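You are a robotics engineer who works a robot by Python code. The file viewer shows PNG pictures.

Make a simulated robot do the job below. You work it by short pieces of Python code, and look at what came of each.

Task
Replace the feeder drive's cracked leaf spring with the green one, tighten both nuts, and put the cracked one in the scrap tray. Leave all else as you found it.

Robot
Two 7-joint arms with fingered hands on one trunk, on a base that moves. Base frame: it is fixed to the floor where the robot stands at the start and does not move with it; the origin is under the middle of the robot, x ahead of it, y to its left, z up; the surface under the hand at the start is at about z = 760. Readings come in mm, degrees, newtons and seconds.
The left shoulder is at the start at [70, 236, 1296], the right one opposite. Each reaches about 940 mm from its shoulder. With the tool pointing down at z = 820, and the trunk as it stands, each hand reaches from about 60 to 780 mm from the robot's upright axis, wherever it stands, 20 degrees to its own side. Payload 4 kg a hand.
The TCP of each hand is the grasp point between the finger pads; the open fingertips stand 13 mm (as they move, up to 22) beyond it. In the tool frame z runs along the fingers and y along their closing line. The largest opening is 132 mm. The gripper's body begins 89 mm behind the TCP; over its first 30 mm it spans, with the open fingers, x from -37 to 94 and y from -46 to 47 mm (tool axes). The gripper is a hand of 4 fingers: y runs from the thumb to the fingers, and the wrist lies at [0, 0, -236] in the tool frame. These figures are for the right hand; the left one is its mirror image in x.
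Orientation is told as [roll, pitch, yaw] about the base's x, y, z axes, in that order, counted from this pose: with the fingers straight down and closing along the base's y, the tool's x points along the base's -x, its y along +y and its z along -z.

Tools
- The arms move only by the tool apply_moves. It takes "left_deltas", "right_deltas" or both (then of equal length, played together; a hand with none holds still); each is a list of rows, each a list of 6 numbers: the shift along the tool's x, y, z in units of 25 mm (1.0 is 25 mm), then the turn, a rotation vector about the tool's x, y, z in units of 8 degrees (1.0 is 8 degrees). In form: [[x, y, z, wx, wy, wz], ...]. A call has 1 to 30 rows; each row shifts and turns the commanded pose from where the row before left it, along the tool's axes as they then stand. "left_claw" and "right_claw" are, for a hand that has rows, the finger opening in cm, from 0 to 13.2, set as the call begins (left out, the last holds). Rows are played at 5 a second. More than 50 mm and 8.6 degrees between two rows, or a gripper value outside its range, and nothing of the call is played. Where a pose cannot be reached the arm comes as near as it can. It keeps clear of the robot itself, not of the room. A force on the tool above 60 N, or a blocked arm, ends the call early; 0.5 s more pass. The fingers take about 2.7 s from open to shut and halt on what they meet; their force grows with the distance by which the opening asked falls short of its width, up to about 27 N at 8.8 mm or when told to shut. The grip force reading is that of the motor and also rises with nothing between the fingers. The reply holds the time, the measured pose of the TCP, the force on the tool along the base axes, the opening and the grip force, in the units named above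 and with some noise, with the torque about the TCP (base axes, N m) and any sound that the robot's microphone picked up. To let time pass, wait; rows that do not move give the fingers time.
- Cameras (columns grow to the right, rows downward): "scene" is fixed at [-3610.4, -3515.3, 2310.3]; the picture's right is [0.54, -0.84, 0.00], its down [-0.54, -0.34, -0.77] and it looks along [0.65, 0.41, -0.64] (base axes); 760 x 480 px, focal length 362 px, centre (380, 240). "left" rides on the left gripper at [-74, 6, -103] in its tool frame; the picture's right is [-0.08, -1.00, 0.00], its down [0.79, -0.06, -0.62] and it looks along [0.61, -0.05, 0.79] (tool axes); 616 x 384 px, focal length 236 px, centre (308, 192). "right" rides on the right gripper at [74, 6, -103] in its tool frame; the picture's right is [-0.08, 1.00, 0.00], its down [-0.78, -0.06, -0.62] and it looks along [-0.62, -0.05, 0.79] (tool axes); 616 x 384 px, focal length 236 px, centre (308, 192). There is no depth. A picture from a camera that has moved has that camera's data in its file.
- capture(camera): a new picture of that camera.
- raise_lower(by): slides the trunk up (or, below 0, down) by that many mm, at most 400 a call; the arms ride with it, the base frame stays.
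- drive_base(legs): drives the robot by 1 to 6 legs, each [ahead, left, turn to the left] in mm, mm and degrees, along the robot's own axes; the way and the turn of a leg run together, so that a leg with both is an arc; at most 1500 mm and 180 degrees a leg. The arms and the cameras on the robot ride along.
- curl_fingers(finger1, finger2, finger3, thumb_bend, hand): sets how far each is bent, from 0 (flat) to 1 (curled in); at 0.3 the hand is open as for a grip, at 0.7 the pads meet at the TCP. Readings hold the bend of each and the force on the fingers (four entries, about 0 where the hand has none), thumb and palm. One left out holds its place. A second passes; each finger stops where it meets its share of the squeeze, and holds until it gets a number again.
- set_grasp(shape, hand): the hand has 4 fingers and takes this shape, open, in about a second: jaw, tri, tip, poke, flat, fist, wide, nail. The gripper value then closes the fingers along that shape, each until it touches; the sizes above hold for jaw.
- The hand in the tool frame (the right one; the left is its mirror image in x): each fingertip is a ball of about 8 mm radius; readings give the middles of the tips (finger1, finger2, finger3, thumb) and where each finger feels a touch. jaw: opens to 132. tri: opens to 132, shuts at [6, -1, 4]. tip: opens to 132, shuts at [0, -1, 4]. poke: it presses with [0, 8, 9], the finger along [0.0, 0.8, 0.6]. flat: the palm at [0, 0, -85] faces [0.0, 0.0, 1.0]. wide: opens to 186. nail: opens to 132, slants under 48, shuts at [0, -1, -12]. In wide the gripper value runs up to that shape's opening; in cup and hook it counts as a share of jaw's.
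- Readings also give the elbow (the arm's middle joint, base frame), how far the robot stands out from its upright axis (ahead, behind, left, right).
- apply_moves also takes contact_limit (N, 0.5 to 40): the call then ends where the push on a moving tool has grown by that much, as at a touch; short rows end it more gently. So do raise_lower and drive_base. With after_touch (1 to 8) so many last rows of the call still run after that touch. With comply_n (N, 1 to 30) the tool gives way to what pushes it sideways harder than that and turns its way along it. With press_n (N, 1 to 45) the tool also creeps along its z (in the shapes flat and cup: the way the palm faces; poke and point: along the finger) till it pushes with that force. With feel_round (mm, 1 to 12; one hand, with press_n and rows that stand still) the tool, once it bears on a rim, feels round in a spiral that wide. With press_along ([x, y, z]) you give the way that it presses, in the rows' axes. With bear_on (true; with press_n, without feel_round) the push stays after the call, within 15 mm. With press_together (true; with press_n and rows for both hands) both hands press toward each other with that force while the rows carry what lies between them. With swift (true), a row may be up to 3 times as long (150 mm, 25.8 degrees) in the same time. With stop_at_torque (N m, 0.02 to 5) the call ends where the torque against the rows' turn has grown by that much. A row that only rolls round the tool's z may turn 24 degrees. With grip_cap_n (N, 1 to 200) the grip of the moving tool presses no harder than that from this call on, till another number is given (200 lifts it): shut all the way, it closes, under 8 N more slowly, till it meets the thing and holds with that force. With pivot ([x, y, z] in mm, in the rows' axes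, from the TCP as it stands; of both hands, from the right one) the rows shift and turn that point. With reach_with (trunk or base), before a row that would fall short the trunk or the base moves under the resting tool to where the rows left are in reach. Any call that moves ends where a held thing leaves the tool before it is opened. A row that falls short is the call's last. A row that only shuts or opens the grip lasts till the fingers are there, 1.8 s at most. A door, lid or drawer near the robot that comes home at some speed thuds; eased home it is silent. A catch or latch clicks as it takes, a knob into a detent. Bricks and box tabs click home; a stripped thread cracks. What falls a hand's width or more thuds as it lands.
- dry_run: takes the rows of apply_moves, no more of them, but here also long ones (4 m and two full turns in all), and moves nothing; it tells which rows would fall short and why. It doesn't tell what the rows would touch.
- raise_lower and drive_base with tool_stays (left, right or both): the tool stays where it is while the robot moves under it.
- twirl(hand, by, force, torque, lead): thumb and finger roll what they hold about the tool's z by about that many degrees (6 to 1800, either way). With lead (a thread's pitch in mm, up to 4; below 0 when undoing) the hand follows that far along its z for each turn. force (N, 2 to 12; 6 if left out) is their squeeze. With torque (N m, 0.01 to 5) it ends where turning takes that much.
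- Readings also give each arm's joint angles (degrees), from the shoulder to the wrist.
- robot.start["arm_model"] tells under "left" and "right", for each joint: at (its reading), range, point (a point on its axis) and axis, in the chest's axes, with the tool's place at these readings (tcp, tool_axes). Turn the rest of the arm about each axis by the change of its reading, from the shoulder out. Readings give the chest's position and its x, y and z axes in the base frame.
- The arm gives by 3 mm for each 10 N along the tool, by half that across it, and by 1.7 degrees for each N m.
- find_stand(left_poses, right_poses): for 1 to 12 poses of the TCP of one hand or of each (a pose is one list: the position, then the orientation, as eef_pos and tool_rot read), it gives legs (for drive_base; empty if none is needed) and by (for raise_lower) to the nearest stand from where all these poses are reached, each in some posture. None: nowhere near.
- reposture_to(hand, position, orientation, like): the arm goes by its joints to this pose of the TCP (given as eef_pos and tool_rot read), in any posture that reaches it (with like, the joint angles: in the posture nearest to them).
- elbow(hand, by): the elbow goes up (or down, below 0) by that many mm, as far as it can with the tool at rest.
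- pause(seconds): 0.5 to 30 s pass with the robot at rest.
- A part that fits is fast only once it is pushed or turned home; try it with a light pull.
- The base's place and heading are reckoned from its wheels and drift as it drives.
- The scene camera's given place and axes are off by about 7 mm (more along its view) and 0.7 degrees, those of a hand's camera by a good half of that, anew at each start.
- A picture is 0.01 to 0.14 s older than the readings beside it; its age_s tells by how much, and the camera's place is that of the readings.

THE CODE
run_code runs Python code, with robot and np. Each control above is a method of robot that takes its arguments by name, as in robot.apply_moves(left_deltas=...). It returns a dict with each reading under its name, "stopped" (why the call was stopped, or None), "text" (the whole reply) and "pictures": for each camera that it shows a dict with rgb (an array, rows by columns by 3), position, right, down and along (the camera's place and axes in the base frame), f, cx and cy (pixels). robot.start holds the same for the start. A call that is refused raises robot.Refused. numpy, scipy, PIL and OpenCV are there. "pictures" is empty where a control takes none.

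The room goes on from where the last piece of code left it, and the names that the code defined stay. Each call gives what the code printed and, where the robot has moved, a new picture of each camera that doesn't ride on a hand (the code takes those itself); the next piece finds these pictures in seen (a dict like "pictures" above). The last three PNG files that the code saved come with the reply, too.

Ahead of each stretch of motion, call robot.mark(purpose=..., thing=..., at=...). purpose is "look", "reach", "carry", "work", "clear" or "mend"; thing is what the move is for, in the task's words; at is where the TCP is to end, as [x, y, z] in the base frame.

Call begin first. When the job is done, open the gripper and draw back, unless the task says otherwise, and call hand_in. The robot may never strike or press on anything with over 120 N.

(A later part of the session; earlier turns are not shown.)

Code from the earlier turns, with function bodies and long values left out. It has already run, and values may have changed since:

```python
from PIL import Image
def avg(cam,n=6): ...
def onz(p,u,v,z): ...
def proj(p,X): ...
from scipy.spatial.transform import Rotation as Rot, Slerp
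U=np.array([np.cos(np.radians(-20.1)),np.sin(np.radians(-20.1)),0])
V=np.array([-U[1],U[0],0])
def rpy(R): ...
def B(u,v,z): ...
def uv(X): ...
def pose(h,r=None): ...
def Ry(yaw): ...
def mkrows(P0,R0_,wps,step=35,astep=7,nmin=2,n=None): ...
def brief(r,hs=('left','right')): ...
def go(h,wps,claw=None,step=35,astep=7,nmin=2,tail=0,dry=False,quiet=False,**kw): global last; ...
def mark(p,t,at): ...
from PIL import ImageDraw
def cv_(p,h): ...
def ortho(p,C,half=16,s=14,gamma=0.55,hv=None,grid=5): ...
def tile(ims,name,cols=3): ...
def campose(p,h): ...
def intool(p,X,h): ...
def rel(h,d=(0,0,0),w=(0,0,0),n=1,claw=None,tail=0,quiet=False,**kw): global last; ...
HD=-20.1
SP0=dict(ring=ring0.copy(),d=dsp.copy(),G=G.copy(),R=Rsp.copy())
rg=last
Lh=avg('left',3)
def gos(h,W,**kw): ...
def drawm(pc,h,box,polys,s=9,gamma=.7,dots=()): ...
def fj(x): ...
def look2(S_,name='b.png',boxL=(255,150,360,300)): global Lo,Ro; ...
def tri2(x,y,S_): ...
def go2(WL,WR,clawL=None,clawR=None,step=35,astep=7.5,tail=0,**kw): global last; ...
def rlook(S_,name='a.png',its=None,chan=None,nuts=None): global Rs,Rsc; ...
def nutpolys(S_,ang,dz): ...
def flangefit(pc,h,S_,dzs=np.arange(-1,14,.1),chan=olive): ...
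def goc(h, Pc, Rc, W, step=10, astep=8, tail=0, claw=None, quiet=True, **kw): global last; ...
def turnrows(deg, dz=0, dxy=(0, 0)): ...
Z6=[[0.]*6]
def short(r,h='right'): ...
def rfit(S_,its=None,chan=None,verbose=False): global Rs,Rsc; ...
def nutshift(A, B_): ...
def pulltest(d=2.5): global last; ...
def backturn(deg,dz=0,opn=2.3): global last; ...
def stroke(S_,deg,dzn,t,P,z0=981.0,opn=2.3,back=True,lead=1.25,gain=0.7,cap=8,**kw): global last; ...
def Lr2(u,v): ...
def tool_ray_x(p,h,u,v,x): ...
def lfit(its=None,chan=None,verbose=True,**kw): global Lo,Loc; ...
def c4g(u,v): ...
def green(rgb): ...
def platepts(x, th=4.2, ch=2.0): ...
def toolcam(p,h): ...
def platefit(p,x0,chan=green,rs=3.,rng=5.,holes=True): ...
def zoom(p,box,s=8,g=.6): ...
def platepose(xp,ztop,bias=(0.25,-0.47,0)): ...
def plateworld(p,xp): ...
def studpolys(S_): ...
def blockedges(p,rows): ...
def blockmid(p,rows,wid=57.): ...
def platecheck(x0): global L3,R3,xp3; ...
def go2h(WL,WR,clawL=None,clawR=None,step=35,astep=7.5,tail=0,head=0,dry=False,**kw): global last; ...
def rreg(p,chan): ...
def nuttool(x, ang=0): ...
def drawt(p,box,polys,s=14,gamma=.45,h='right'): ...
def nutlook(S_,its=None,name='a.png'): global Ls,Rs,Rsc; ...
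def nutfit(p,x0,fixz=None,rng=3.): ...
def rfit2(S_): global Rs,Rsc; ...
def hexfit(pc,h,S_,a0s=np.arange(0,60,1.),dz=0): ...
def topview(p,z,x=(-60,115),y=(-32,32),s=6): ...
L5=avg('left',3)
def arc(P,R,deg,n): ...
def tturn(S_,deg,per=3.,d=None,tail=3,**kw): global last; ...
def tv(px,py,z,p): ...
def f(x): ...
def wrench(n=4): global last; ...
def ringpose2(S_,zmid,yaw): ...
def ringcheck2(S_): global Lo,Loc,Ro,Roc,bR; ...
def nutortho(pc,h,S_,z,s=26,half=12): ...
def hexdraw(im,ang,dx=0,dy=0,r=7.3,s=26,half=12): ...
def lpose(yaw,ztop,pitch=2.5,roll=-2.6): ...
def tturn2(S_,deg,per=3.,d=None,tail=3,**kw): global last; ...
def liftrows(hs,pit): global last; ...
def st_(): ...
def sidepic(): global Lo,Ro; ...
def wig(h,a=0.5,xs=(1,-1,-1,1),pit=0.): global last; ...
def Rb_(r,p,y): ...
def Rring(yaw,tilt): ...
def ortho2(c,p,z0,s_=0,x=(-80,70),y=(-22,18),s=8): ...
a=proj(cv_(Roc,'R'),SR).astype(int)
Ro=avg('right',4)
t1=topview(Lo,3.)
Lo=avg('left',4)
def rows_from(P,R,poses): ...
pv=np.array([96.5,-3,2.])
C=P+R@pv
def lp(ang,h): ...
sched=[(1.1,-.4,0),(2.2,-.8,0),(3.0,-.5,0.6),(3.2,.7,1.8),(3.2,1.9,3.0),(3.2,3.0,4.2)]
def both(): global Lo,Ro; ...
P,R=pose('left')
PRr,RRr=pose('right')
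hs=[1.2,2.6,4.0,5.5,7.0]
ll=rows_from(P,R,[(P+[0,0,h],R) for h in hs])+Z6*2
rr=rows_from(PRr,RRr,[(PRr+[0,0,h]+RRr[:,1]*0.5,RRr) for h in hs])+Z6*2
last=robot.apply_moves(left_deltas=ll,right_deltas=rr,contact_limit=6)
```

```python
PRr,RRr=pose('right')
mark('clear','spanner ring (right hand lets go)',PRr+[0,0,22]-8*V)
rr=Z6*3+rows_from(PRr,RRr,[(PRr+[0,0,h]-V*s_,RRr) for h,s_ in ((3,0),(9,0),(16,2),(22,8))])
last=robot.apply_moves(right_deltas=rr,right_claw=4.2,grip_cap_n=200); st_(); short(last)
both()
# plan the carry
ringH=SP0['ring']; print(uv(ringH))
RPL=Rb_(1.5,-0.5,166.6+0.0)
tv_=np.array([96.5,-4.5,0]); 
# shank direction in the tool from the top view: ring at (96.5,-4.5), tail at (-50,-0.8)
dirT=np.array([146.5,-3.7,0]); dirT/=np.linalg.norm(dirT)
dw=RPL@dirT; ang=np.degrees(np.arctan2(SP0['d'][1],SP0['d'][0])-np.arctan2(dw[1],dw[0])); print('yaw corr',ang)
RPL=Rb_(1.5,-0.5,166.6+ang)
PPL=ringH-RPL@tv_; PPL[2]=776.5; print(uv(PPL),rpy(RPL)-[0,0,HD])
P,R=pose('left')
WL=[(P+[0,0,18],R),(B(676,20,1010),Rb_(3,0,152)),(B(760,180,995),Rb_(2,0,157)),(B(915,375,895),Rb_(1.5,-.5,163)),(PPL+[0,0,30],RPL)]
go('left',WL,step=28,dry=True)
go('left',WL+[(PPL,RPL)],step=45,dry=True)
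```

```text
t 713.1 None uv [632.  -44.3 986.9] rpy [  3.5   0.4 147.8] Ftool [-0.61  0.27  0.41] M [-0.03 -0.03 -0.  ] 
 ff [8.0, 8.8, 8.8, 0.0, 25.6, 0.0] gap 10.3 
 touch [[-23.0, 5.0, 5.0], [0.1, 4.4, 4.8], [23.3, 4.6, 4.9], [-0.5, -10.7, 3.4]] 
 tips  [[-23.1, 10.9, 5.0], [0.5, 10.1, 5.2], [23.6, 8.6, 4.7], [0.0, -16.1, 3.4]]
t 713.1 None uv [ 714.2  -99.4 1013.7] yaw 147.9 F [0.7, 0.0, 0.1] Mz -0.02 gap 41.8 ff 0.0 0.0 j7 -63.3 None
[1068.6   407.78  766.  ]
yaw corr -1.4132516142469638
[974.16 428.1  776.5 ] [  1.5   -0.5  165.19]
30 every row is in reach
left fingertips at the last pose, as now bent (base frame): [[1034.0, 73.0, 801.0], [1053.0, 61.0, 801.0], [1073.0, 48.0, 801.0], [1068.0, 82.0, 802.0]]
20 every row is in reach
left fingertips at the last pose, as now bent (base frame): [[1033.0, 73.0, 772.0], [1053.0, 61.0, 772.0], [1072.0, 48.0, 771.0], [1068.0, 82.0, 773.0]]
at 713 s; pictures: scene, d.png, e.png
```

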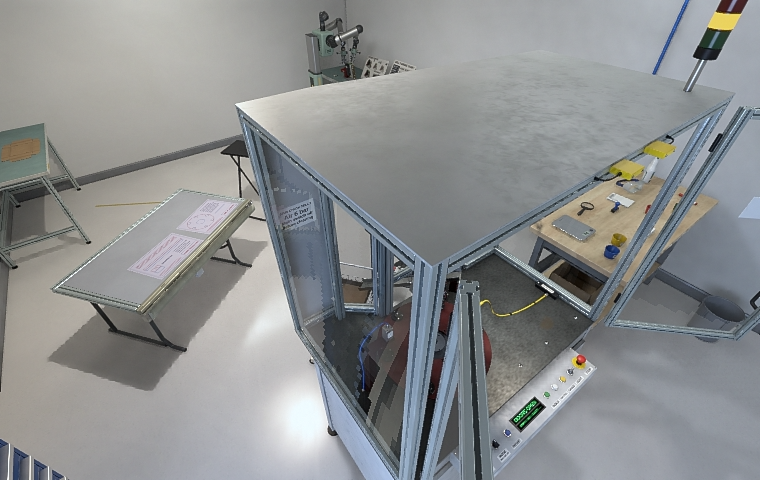

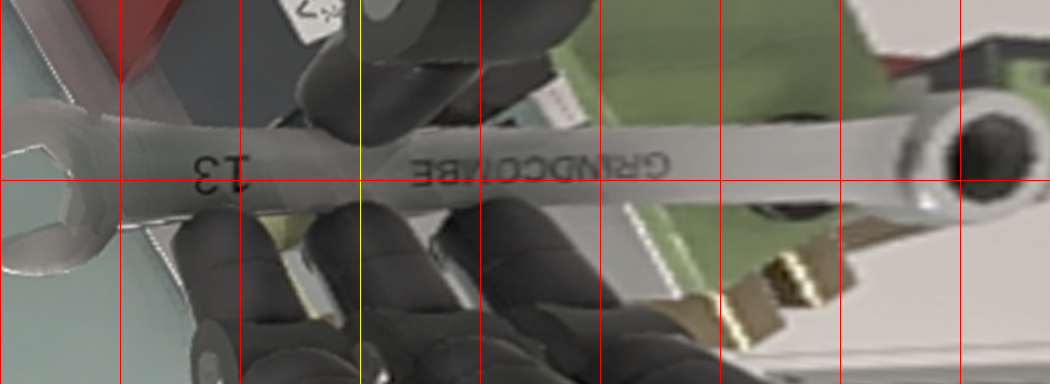

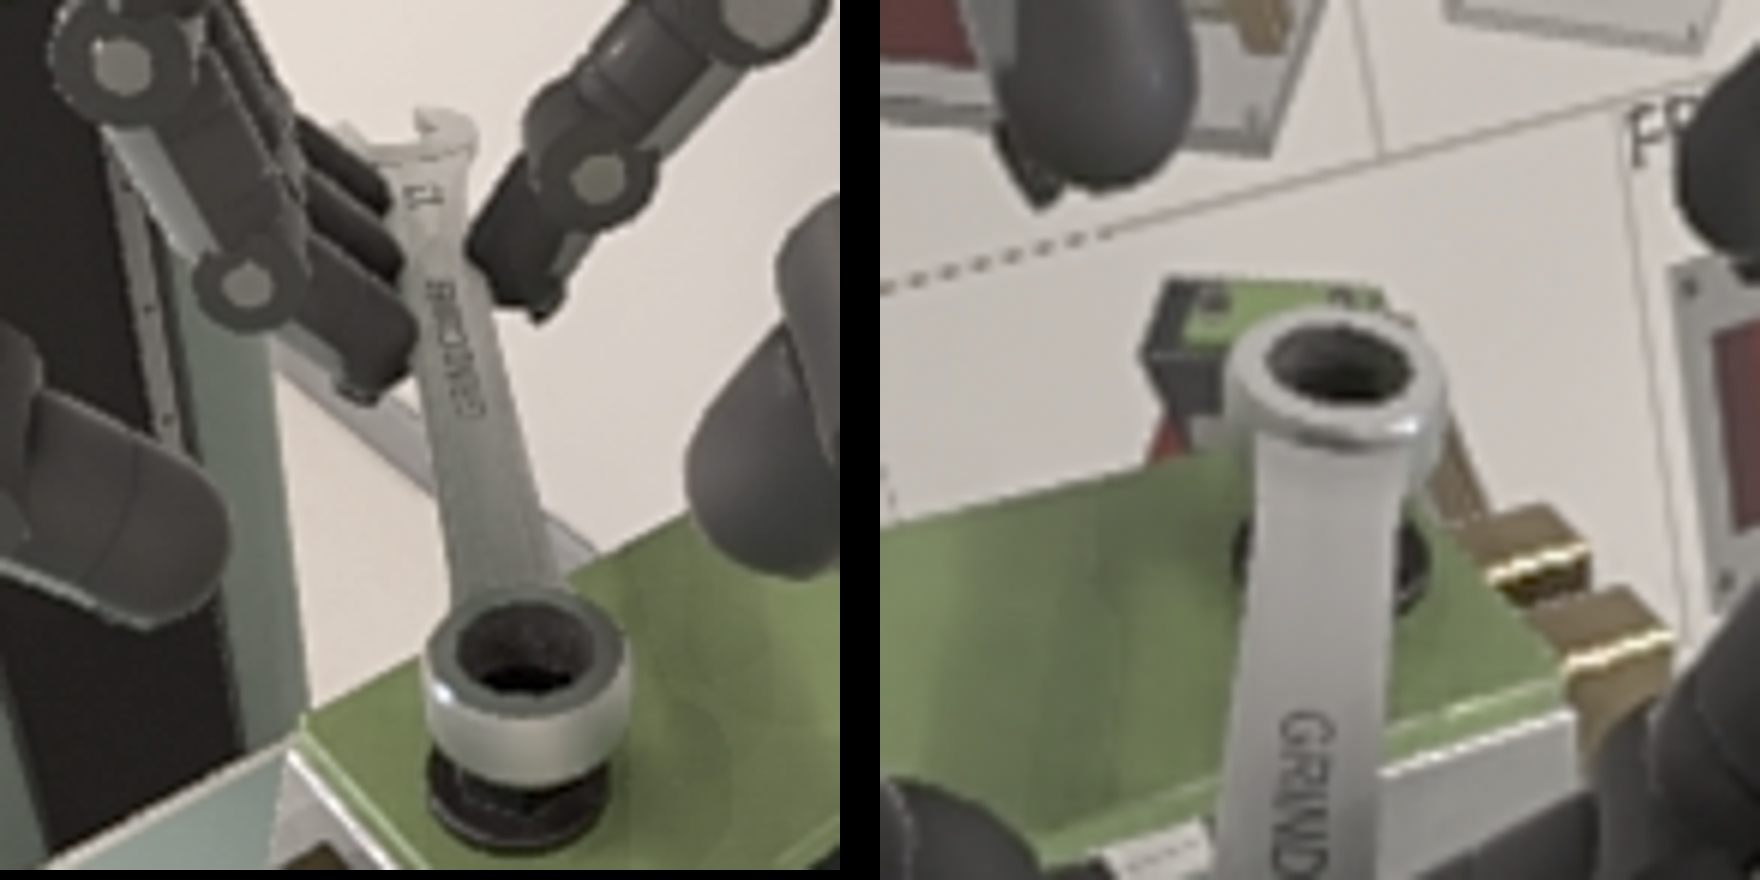

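```python
P,R=pose('left'); PRr,RRr=pose('right')
WL=[(P+[0,0,19],R),(B(676,20,1010),Rb_(3,0,152)),(B(760,180,995),Rb_(2.5,0,157)),(B(915,375,895),Rb_(2,-.5,162)),(PPL+[0,0,28],RPL)]
WR=[(PRr+[0,0,24]-40*V,Rring(142,16)),(B(690,-310,1045),Rring(100,0))]
ll=Z6*2+mkrows(P,R,WL,n=27)+Z6; rr=mkrows(PRr,RRr,WR,n=12); rr+=Z6*(len(ll)-len(rr))
t=robot.dry_run(left_deltas=ll,right_deltas=rr)['text']; print(len(ll),t)
# clearance of ring against the right fingertips along the first rows
def integ(P,R,rows):
    o=[]
    for r in rows:
        P=P+R@(np.array(r[:3])*25); R=R@Rot.from_rotvec(np.radians(np.array(r[3:])*8)).as_matrix(); o.append((P,R))
    return o
for (p1,r1),(p2,r2) in list(zip(integ(P,R,ll),integ(PRr,RRr,rr)))[:14]:
    print('ring',uv(p1+r1@[96.5,-4.5,-2]).round(0),'L',uv(p1).round(0),'thumbR',uv(p2+r2@[0,-30,15]).round(0))
```

```text
30 every row is in reach
left fingertips at the last pose, as now bent (base frame): [[1034.0, 73.0, 800.0], [1053.0, 61.0, 800.0], [1073.0, 48.0, 799.0], [1068.0, 82.0, 801.0]]
right fingertips at the last pose, as now bent (base frame): [[439.0, -535.0, 1054.0], [513.0, -525.0, 1039.0], [445.0, -489.0, 1056.0], [571.0, -535.0, 1041.0]]
ring [716. -92. 989.] L [632. -44. 987.] thumbR [ 727.  -81. 1006.]
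ring [716. -92. 989.] L [632. -44. 987.] thumbR [ 729. -100. 1019.]
ring [716. -92. 998.] L [632. -44. 996.] thumbR [ 730. -123. 1024.]
ring [ 716.  -92. 1008.] L [ 632.  -44. 1006.] thumbR [ 731. -146. 1025.]
ring [ 722.  -83. 1010.] L [ 637.  -37. 1008.] thumbR [ 731. -168. 1026.]
ring [ 739.  -58. 1011.] L [ 653.  -14. 1009.] thumbR [ 731. -191. 1027.]
ring [ 760.  -26. 1012.] L [ 673.   16. 1010.] thumbR [ 731. -214. 1028.]
ring [ 776.    0. 1011.] L [ 688.   40. 1010.] thumbR [ 729. -236. 1029.]
ring [ 789.   27. 1010.] L [ 701.   66. 1008.] thumbR [ 727. -258. 1029.]
ring [ 802.   54. 1008.] L [ 713.   92. 1006.] thumbR [ 724. -279. 1030.]
ring [ 815.   81. 1005.] L [ 726.  118. 1004.] thumbR [ 721. -297. 1030.]
ring [ 828.  108. 1002.] L [ 739.  143. 1001.] thumbR [ 720. -305. 1030.]
ring [842. 133. 999.] L [752. 167. 997.] thumbR [ 720. -305. 1030.]
ring [857. 157. 995.] L [767. 190. 993.] thumbR [ 720. -305. 1030.]
at 713 s; pictures: scene
```

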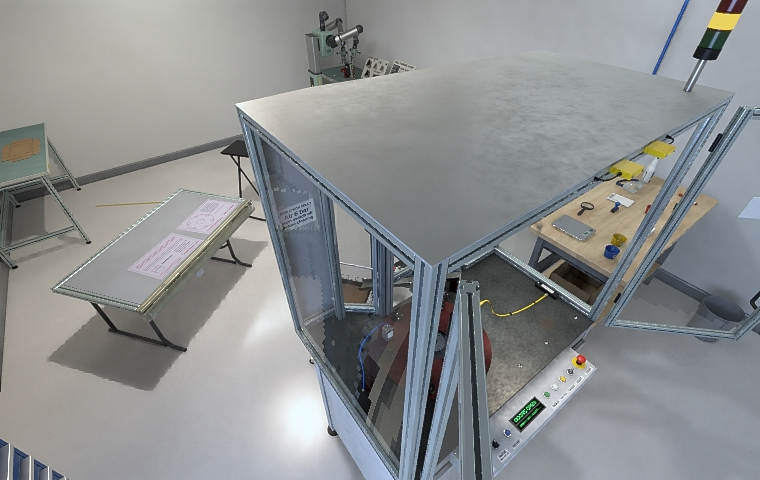

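```python
mark('carry','spanner back to its place on the bench',PPL)
last=robot.apply_moves(left_deltas=ll,right_deltas=rr); st_(); short(last)
Lo=avg('left',4); Ro=avg('right',4)
topview(Lo,3.).save('d.png')
c=cv_(Lo,'L'); im=Image.fromarray(Lo['rgb'].astype(np.uint8)).resize((1232,768),Image.BICUBIC); d=ImageDraw.Draw(im)
for X in (SP0['ring'],SP0['ring']-SP0['d']*160):
    q=proj(c,X)*2; d.ellipse([q[0]-4,q[1]-4,q[0]+4,q[1]+4],outline=(255,0,0))
im.rotate(180).save('a.png')
Image.fromarray(Ro['rgb'].astype(np.uint8)).resize((1232,768),Image.BICUBIC).rotate(180).save('e.png')
```

```text
t 718.7 stopped in row 27 (left hand): the held thing left the tool; the commanded pose is now the measured one uv [938.7 404.  860.3] rpy [  1.8  -0.6 163.5] Ftool [-0.42  0.92  0.53] M [-0.02  0.03  0.01] 
 ff [0.1, 0.0, 0.0, 0.0, 0.0, 0.0] gap 0.0 
 touch None 
 tips  [[-22.9, 4.0, 4.9], [0.7, 6.3, 5.6], [22.9, 2.8, 5.0], [-0.2, -9.1, 2.8]]
t 718.7 stopped in row 27 (left hand): the held thing left the tool; the commanded pose is now the measured one uv [ 689.  -309.7 1044.4] yaw 100.2 F [0.1, -0.2, -0.5] Mz -0.01 gap 41.8 ff 0.1 0.0 j7 -34.3 None
at 719 s; pictures: scene, d.png, a.png, e.png
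```

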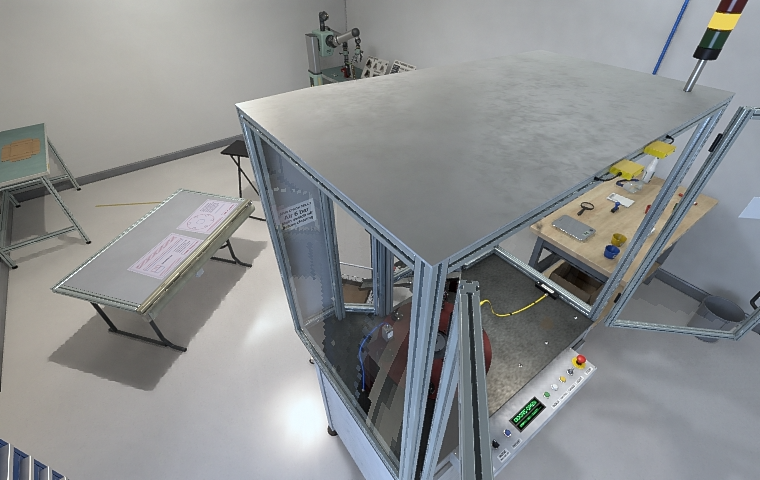

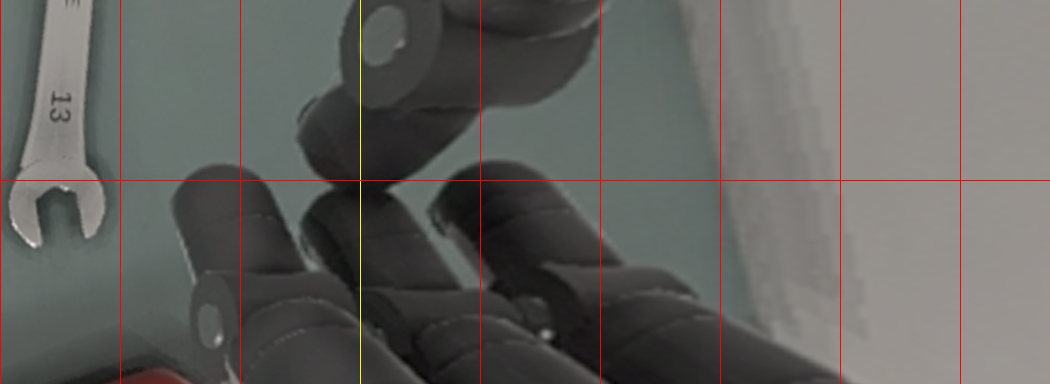

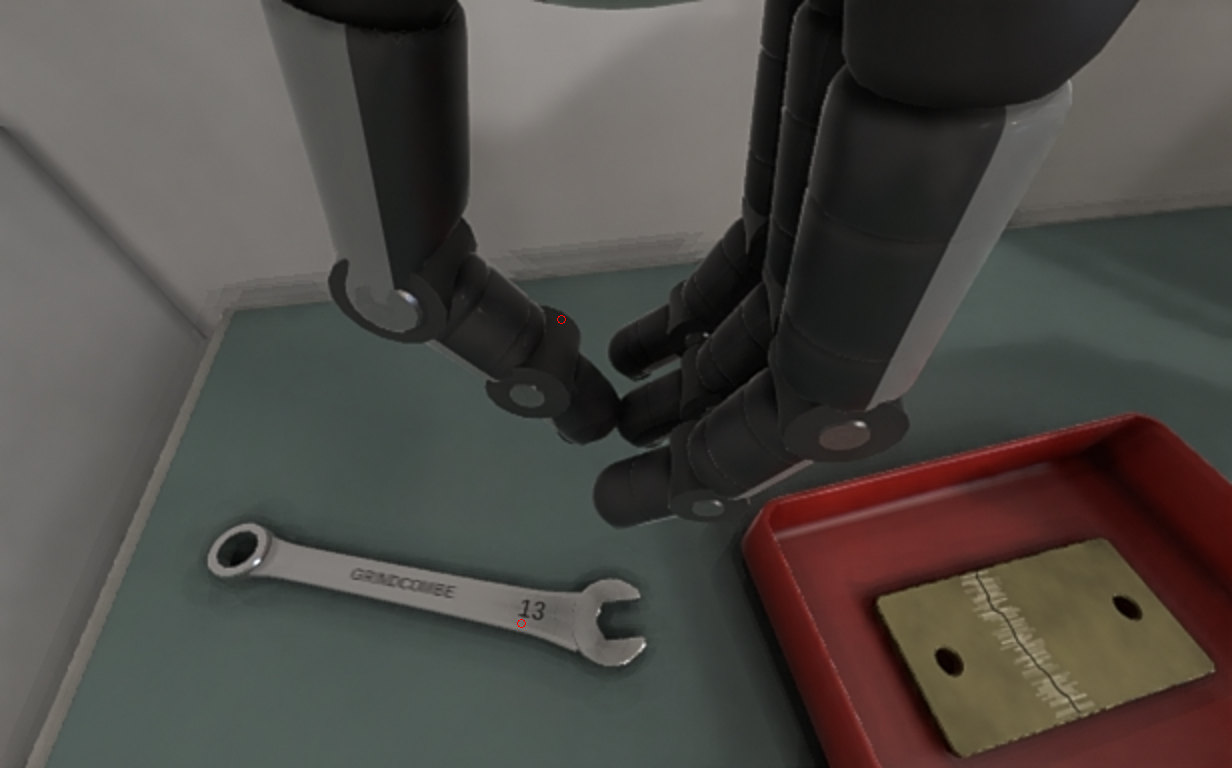

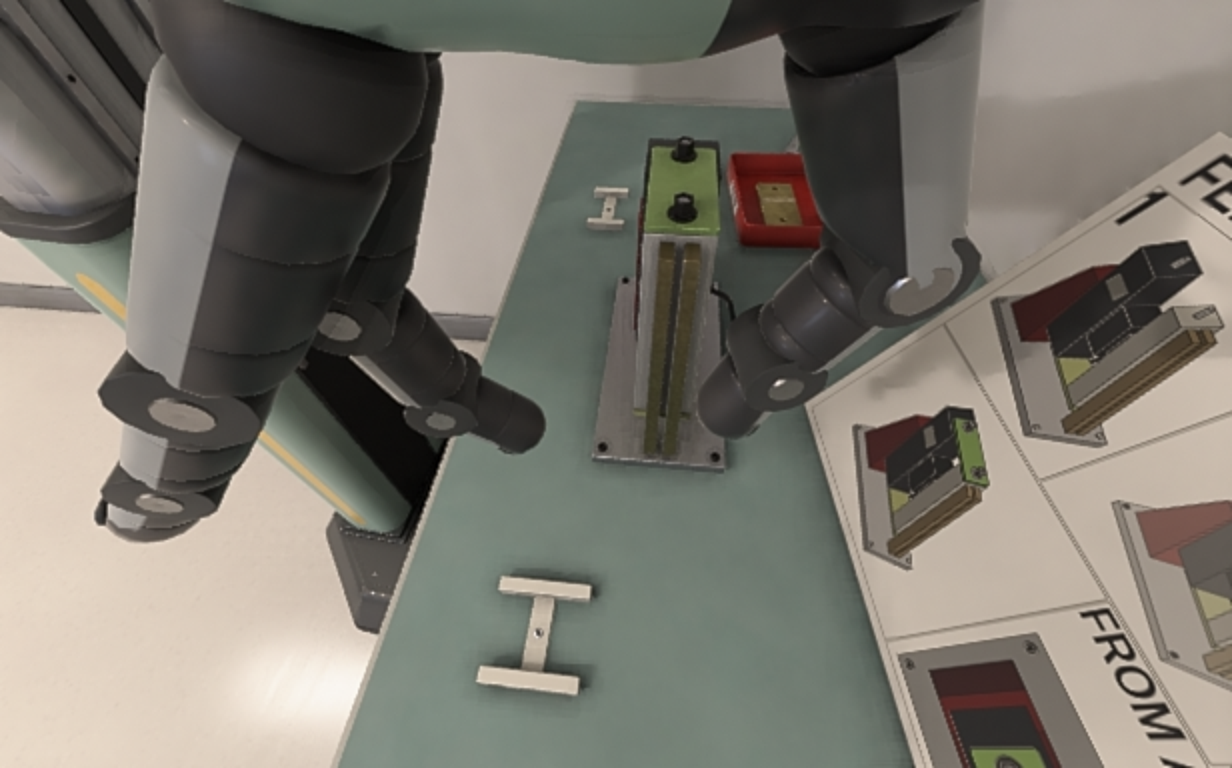

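```python
print('\n'.join(l for l in last['text'].split('\n') if not l.startswith(('left_','right_'))))
c=cv_(Lo,'L')
def px(x,y): return np.array([616-x/2,384-y/2])
for nm,xy,z_ in (('ring',(238,548),770),('jaw bottom',(598,622),767),('tip1',(640,594),766),('tip2',(646,645),766),('G',(351,574),767),('E',(455,593),767),('13',(532,610),767),('tray corner',(762,505),790),('tray corner2',(1138,416),790),('bench corner',(232,310),760),('bench left edge',(48,768),760)):
    X=onz(c,*px(*xy),z_) if onz.__code__.co_argcount==4 else onz(c,px(*xy),z_); print(nm,uv(X).round(1))
brief(last,('left',))
```

```text
time_s: 718.7
left joints allow a turn about the tool's z of: [190.0, -170.0]
right joints allow a turn about the tool's z of: [200.0, -140.0]
trunk travel left (down, up): [-775.0, 165.0]
robot x, y, heading: [307.7, -105.1, -25.3]
stands out: [634.0, 288.0, 556.0, 592.0]
chest position: [310.3, -106.3, 1297.0]
chest axes: [[0.9055, -0.4244, -0.0023], [0.4244, 0.9055, -0.0001], [0.0022, -0.0009, 1.0]]
stopped in row 27 (left hand): the held thing left the tool; the commanded pose is now the measured one
ring [961.5 551.3 770. ]
jaw bottom [907.4 416.4 767. ]
tip1 [914.1 398.5 766. ]
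tip2 [896.5 400.5 766. ]
G [943.6 508.1 767. ]
E [928.4 468.6 767. ]
13 [916.5 440.2 767. ]
tray corner [931.  347.4 790. ]
tray corner2 [937.7 161.7 790. ]
bench corner [1117.3  597.9  760. ]
bench left edge [902.1 598.5 760. ]
t 718.7 stopped: stopped in row 27 (left hand): the held thing left the tool; the commanded pose is now the measured one
left [1020.4, 56.8, 860.3] uv [938.7 404.  860.3] [1.8, -0.6, 143.4] F [-0.9, -0.5, -0.5] M [-0.03, -0.01, -0.01] gap 0.0 grip 4.5
   q [94.2, 47.9, -125.0, 68.1, -61.2, 15.8, 11.3] elbow [ 688.  451. 1298.] ff [0.1, 0.0, 0.0, 0.0, 0.0, 0.0] tips [[-22.9, 4.0, 4.9], [0.7, 6.3, 5.6], [22.9, 2.8, 5.0], [-0.2, -9.1, 2.8]]
  > left joints allow a turn about the tool's z of: [190.0, -170.0]
  > right joints allow a turn about the tool's z of: [200.0, -140.0]
  > stopped in row 27 (left hand): the held thing left the tool; the commanded pose is now the measured one
at 719 s; pictures: none, as the robot has not moved
```

```python
ims=[]
for nm in ('Lc','Ld','Le','Lf','Lg','Lh','Li','Lj','Lk'):
    p=globals()[nm]
    try:
        Pq,Rq=campose(p,'left'); print(nm,uv(Pq).round(1),(rpy(Rq)-[0,0,HD]).round(1))
        im=Image.fromarray(p['rgb'].astype(np.uint8)).rotate(180); ImageDraw.Draw(im).text((5,5),nm,fill=(255,255,0)); ims.append(im)
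    except Exception as e: print(nm,e)
tile(ims,'a.png',3)
```

```text
Lc [957.2 441.  846.8] [  0.4   0.1 168. ]
Ld [967.5 429.7 789.8] [ -0.3   0.1 166.6]
Le [967.1 428.9 776.8] [ -0.3   0.2 166.4]
Lf [997.6 424.3 819.6] [  0.2  -0.2 167.1]
Lg [994.9 424.5 801.9] [  0.1   0.3 166.6]
Lh [993.9 424.2 757.5] [  0.4   0.3 167.3]
Li [991.7 423.4 776. ] [ -0.2   0.2 167.7]
Lj [625.3 207.6 802.4] [ 0.3  0.4 90. ]
Lk [627.5 206.7 770.4] [ 0.3  0.3 90. ]
at 719 s; pictures: a.png
```

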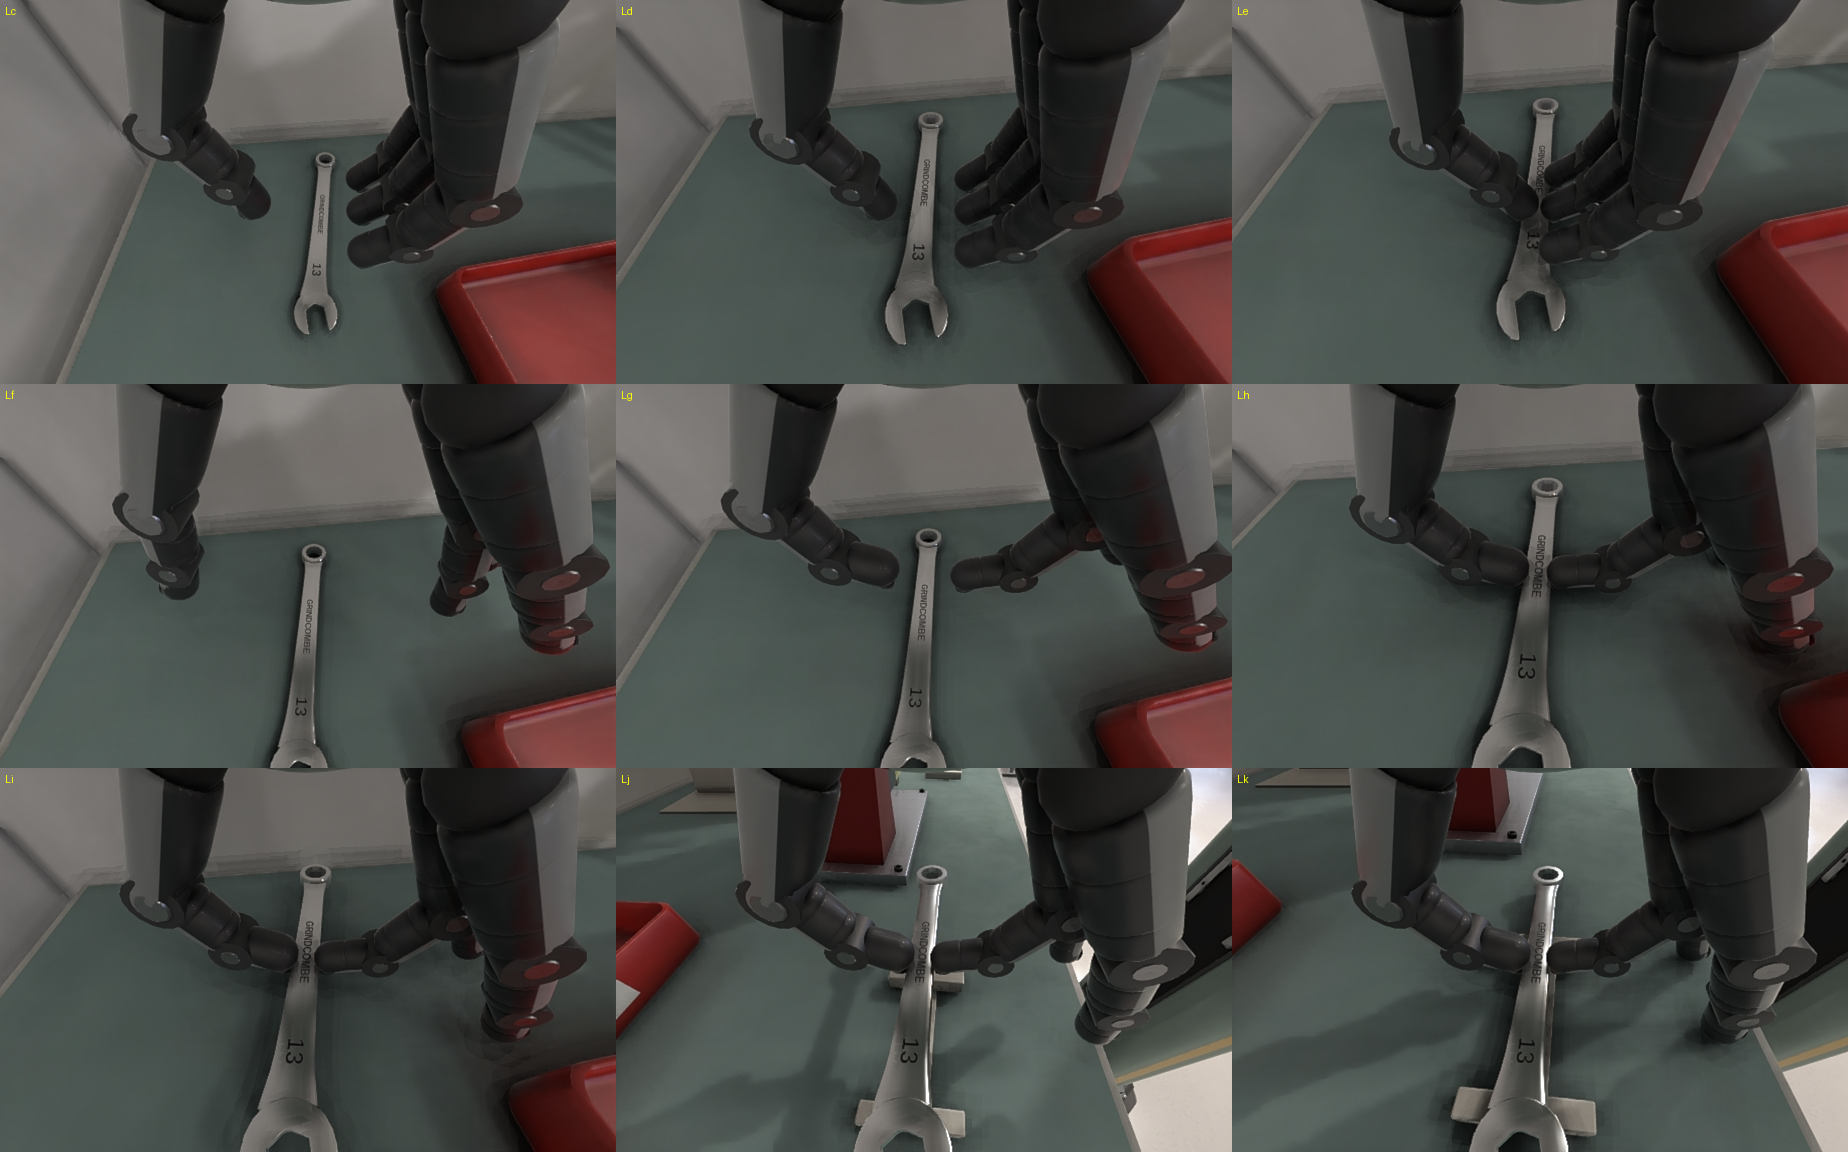

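```python
print(rg['left_finger_gap'],rg['left_fingertips'],uv(np.array(rg['left_eef_pos'])))
ringN=onz(c,*px(238,548),770); jawN=onz(c,*px(598,622),767); tN=onz(c,*px(403,584),767)
e_=uv(ringN)-uv(jawN); yawN=np.degrees(np.arctan2(e_[1],e_[0])); print('dir',yawN)
# centre line of the shank from an ortho view
C0=ringN-(ringN-jawN)/np.linalg.norm(ringN-jawN)*76.5; C0[2]=766.5; print(uv(C0))
ortho(c,C0,half=45,hv=95,s=6,grid=10).save('a.png')
RN=Ry(yawN+180); PN=C0-RN@[0,-1,0]; PN[2]=757.5
RE=Ry(166.6); PE=SP0['ring']-SP0['d']*76.5-RE@[0,-1,0]+3*U; PE[2]=757.5; print(uv(PN),uv(PE))
P,R=pose('left')
rows=mkrows(P,R,[(PN+[0,0,35],RN),(PN,RN),(PN+[0,0,10],RN),(PE+[0,0,10],RE),(PE,RE)],n=30,step=60,astep=8)
print(len(rows)); print(robot.dry_run(left_deltas=rows[:30])['text'])
```

```text
23.9 [[-22.9, 103.3, -13.4], [-0.6, 20.2, -11.2], [22.4, 101.3, -10.9], [-0.8, -21.6, -11.8]] [996.14 424.06 801.2 ]
dir 68.13216017244642
[933.06 480.28 766.5 ]
[933.99 479.91 757.5 ] [996.94 424.49 757.5 ]
30
every row is in reach
left fingertips at the last pose, as now bent (base frame): [[1062.0, 64.0, 752.0], [1079.0, 49.0, 751.0], [1100.0, 40.0, 752.0], [1088.0, 63.0, 754.0]]
at 719 s; pictures: scene, a.png
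```

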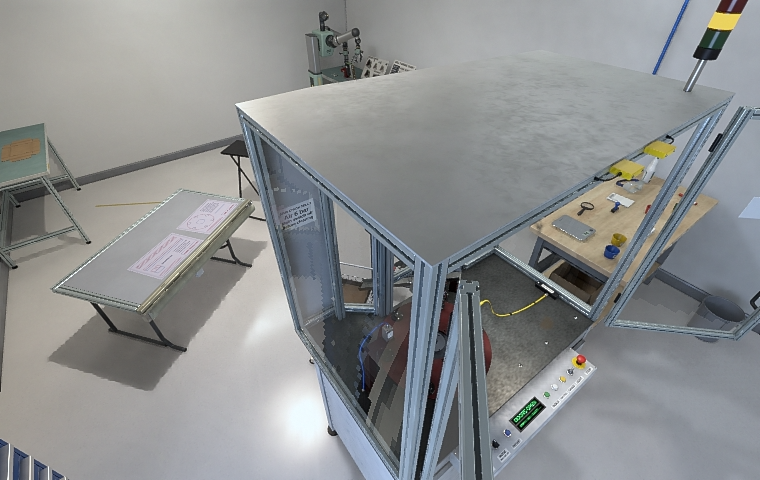

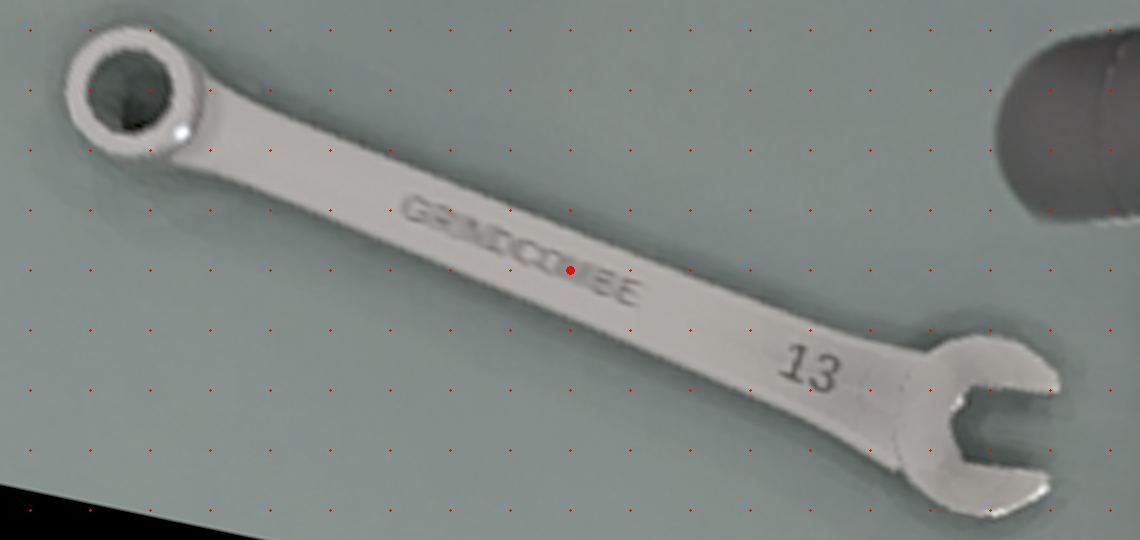

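```python
mark('mend','spanner (pick it up again where it fell)',PN)
last=robot.set_grasp(shape='nail',hand='left')
r=gos('left',[(PN+[0,0,62]+5*U-18*V,Ry(yawN+180-22)),(PN+[0,0,26],RN)],claw=2.6,astep=7.5,tail=1,quiet=True,grip_cap_n=200); st_()
Lo=avg('left',4)
P,R=campose(Lo,'left'); zt=(R.T@(np.array([P[0],P[1],766.5])-P))[2]; print('plane',zt, 'C0 in tool',intool(Lo,C0,'left'))
topview(Lo,zt,x=(-95,95)).save('d.png')
Image.fromarray(Lo['rgb'].astype(np.uint8)).resize((1232,768),Image.BICUBIC).rotate(180).save('a.png')
```

```text
t 724.1 None uv [933.1 479.1 784.7] rpy [  -0.2    0.  -112.3] Ftool [ 0.06  0.22 -0.  ] M [-0.01 -0.01  0.01] 
 ff [0.1, 0.0, 0.0, 0.0, 0.0, 0.0] gap 26.0 
 touch None 
 tips  [[-23.3, 95.8, -7.1], [-0.3, 20.7, -11.0], [22.6, 102.9, -13.2], [0.2, -22.9, -12.2]]
plane 17.17090893682268 C0 in tool [ 0.54  0.09 17.17]
at 724 s; pictures: scene, d.png, a.png
```

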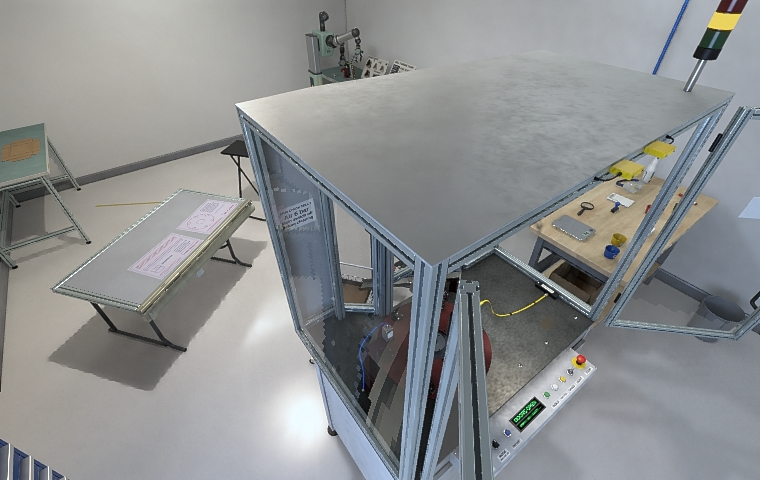

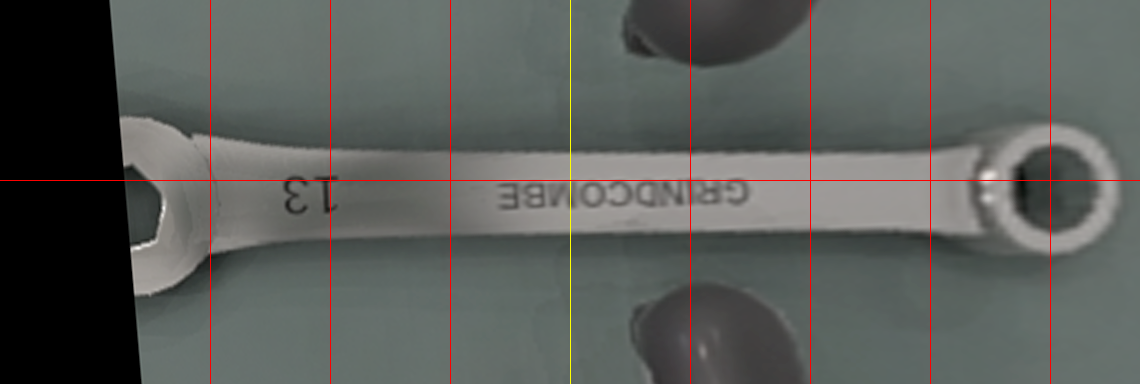

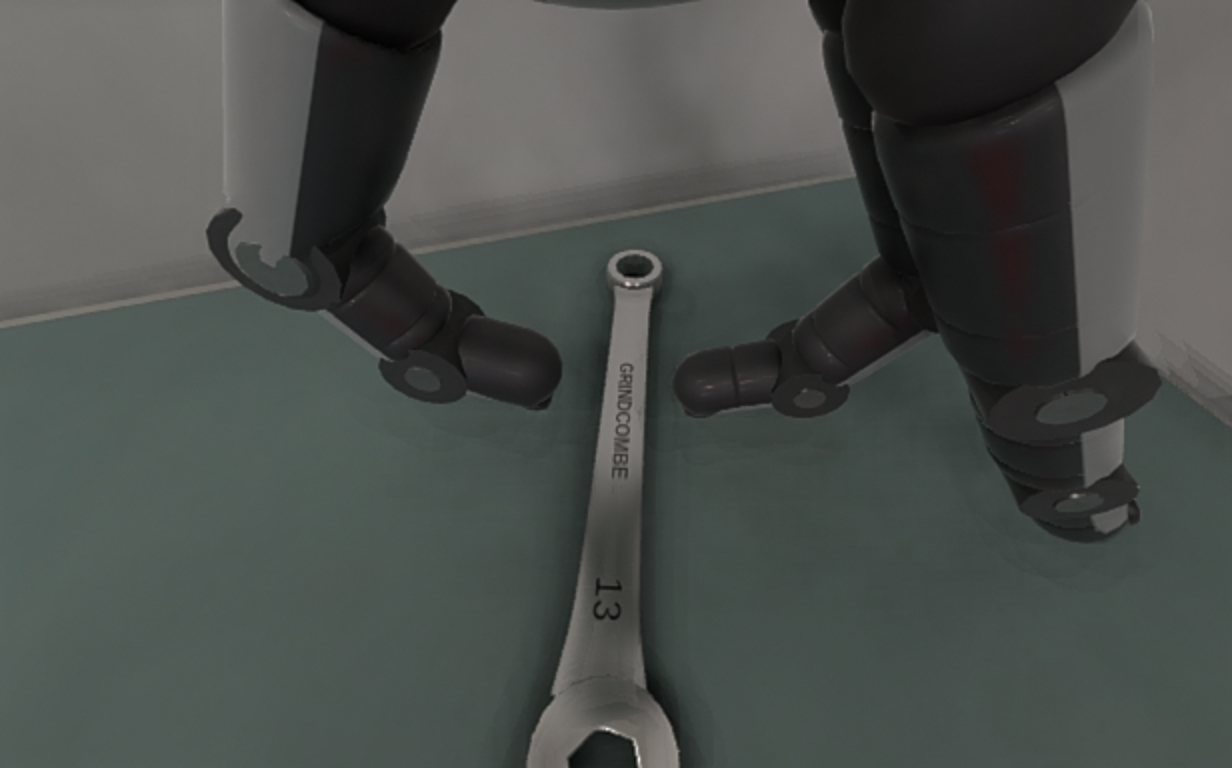

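```python
rel('left',d=(0,1.2,21),n=4,quiet=True,contact_limit=3); st_()
last=robot.apply_moves(left_deltas=Z6*5,press_n=3); st_()
Lo=avg('left',4)
tile([Image.fromarray(Lo['rgb'].astype(np.uint8)).resize((924,576),Image.BICUBIC).rotate(180),Image.fromarray(Lh['rgb'].astype(np.uint8)).resize((924,576),Image.BICUBIC).rotate(180)],'a.png',2)
```

```text
t 725.4 None uv [933.5 479.4 763.6] rpy [  -0.2    0.  -112.3] Ftool [-0.01  0.14 -0.  ] M [ 0.07 -0.01  0.01] 
 ff [0.1, 0.1, 0.0, 0.0, 0.0, 0.0] gap 26.0 
 touch None 
 tips  [[-23.2, 95.8, -5.6], [-0.3, 20.7, -11.0], [22.6, 102.9, -13.2], [0.2, -22.9, -12.2]]
t 726.8 None uv [933.3 479.6 757.8] rpy [  -0.2    0.  -112.3] Ftool [ 0.18 -0.21 -0.24] M [-0.03 -0.02  0.02] 
 ff [0.2, 0.1, 0.0, 0.1, 0.1, 0.0] gap 26.0 
 touch None 
 tips  [[-22.4, 101.2, -9.8], [-0.3, 20.7, -11.0], [22.6, 102.9, -13.2], [0.2, -22.9, -12.2]]
at 727 s; pictures: scene, a.png
```

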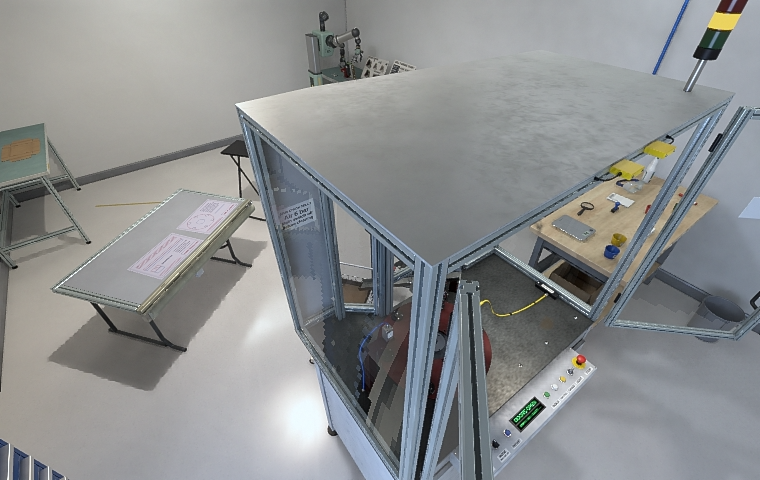

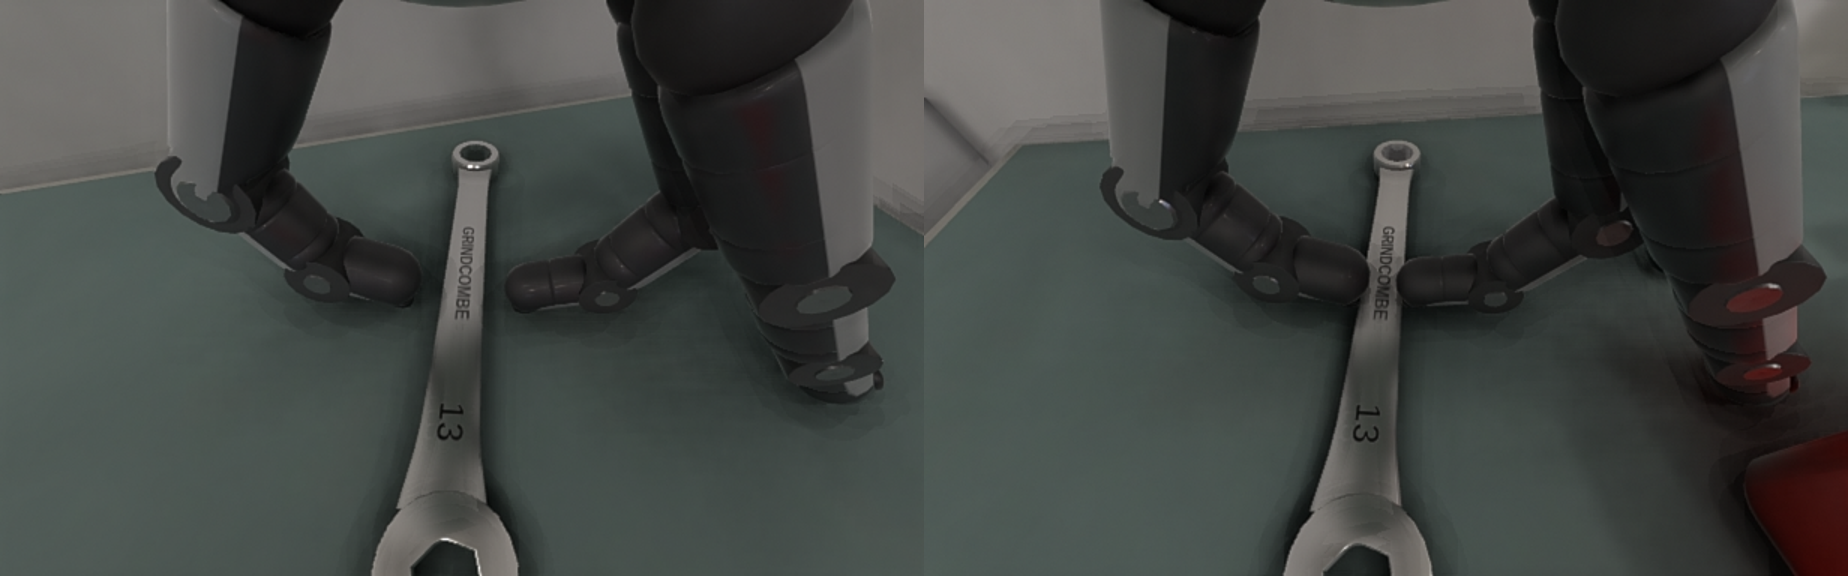

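```python
last=robot.apply_moves(left_deltas=Z6*3,press_n=3); st_()
last=robot.apply_moves(left_deltas=Z6*6,left_claw=0,grip_cap_n=5,press_n=3); st_()
Lo=avg('left',4)
tile([Image.fromarray(Lo['rgb'].astype(np.uint8)).resize((924,576),Image.BICUBIC).rotate(180),Image.fromarray(Lh['rgb'].astype(np.uint8)).resize((924,576),Image.BICUBIC).rotate(180)],'a.png',2)
```

```text
t 727.9 None uv [932.8 479.5 757.4] rpy [  -0.1    0.1 -112.2] Ftool [ 0.24  0.11 -2.04] M [-0.17 -0.05 -0.05] 
 ff [2.1, 0.0, 0.2, 0.0, 0.6, 0.0] gap 26.2 
 touch [[-22.9, 99.0, -2.7], None, None, [-0.4, -23.2, -3.1]] 
 tips  [[-22.9, 98.6, -8.5], [-0.3, 20.7, -11.0], [22.6, 102.9, -13.2], [0.2, -22.9, -12.2]]
t 729.6 None uv [934.1 477.  756.9] rpy [   0.1    0.2 -112.2] Ftool [ 0.09 -0.19 -3.32] M [-0.25  0.02 -0.04] 
 ff [1.4, 3.8, 1.2, 0.0, 4.0, 0.0] gap 8.1 
 touch [[-22.9, 97.1, -2.2], [-1.0, 3.6, -5.2], [23.2, 99.2, -2.2], [-0.4, -9.0, -6.5]] 
 tips  [[-23.0, 98.2, -8.8], [-0.1, 10.6, -10.5], [23.8, 99.3, -9.4], [-0.6, -14.8, -13.2]]
at 730 s; pictures: scene, a.png
```

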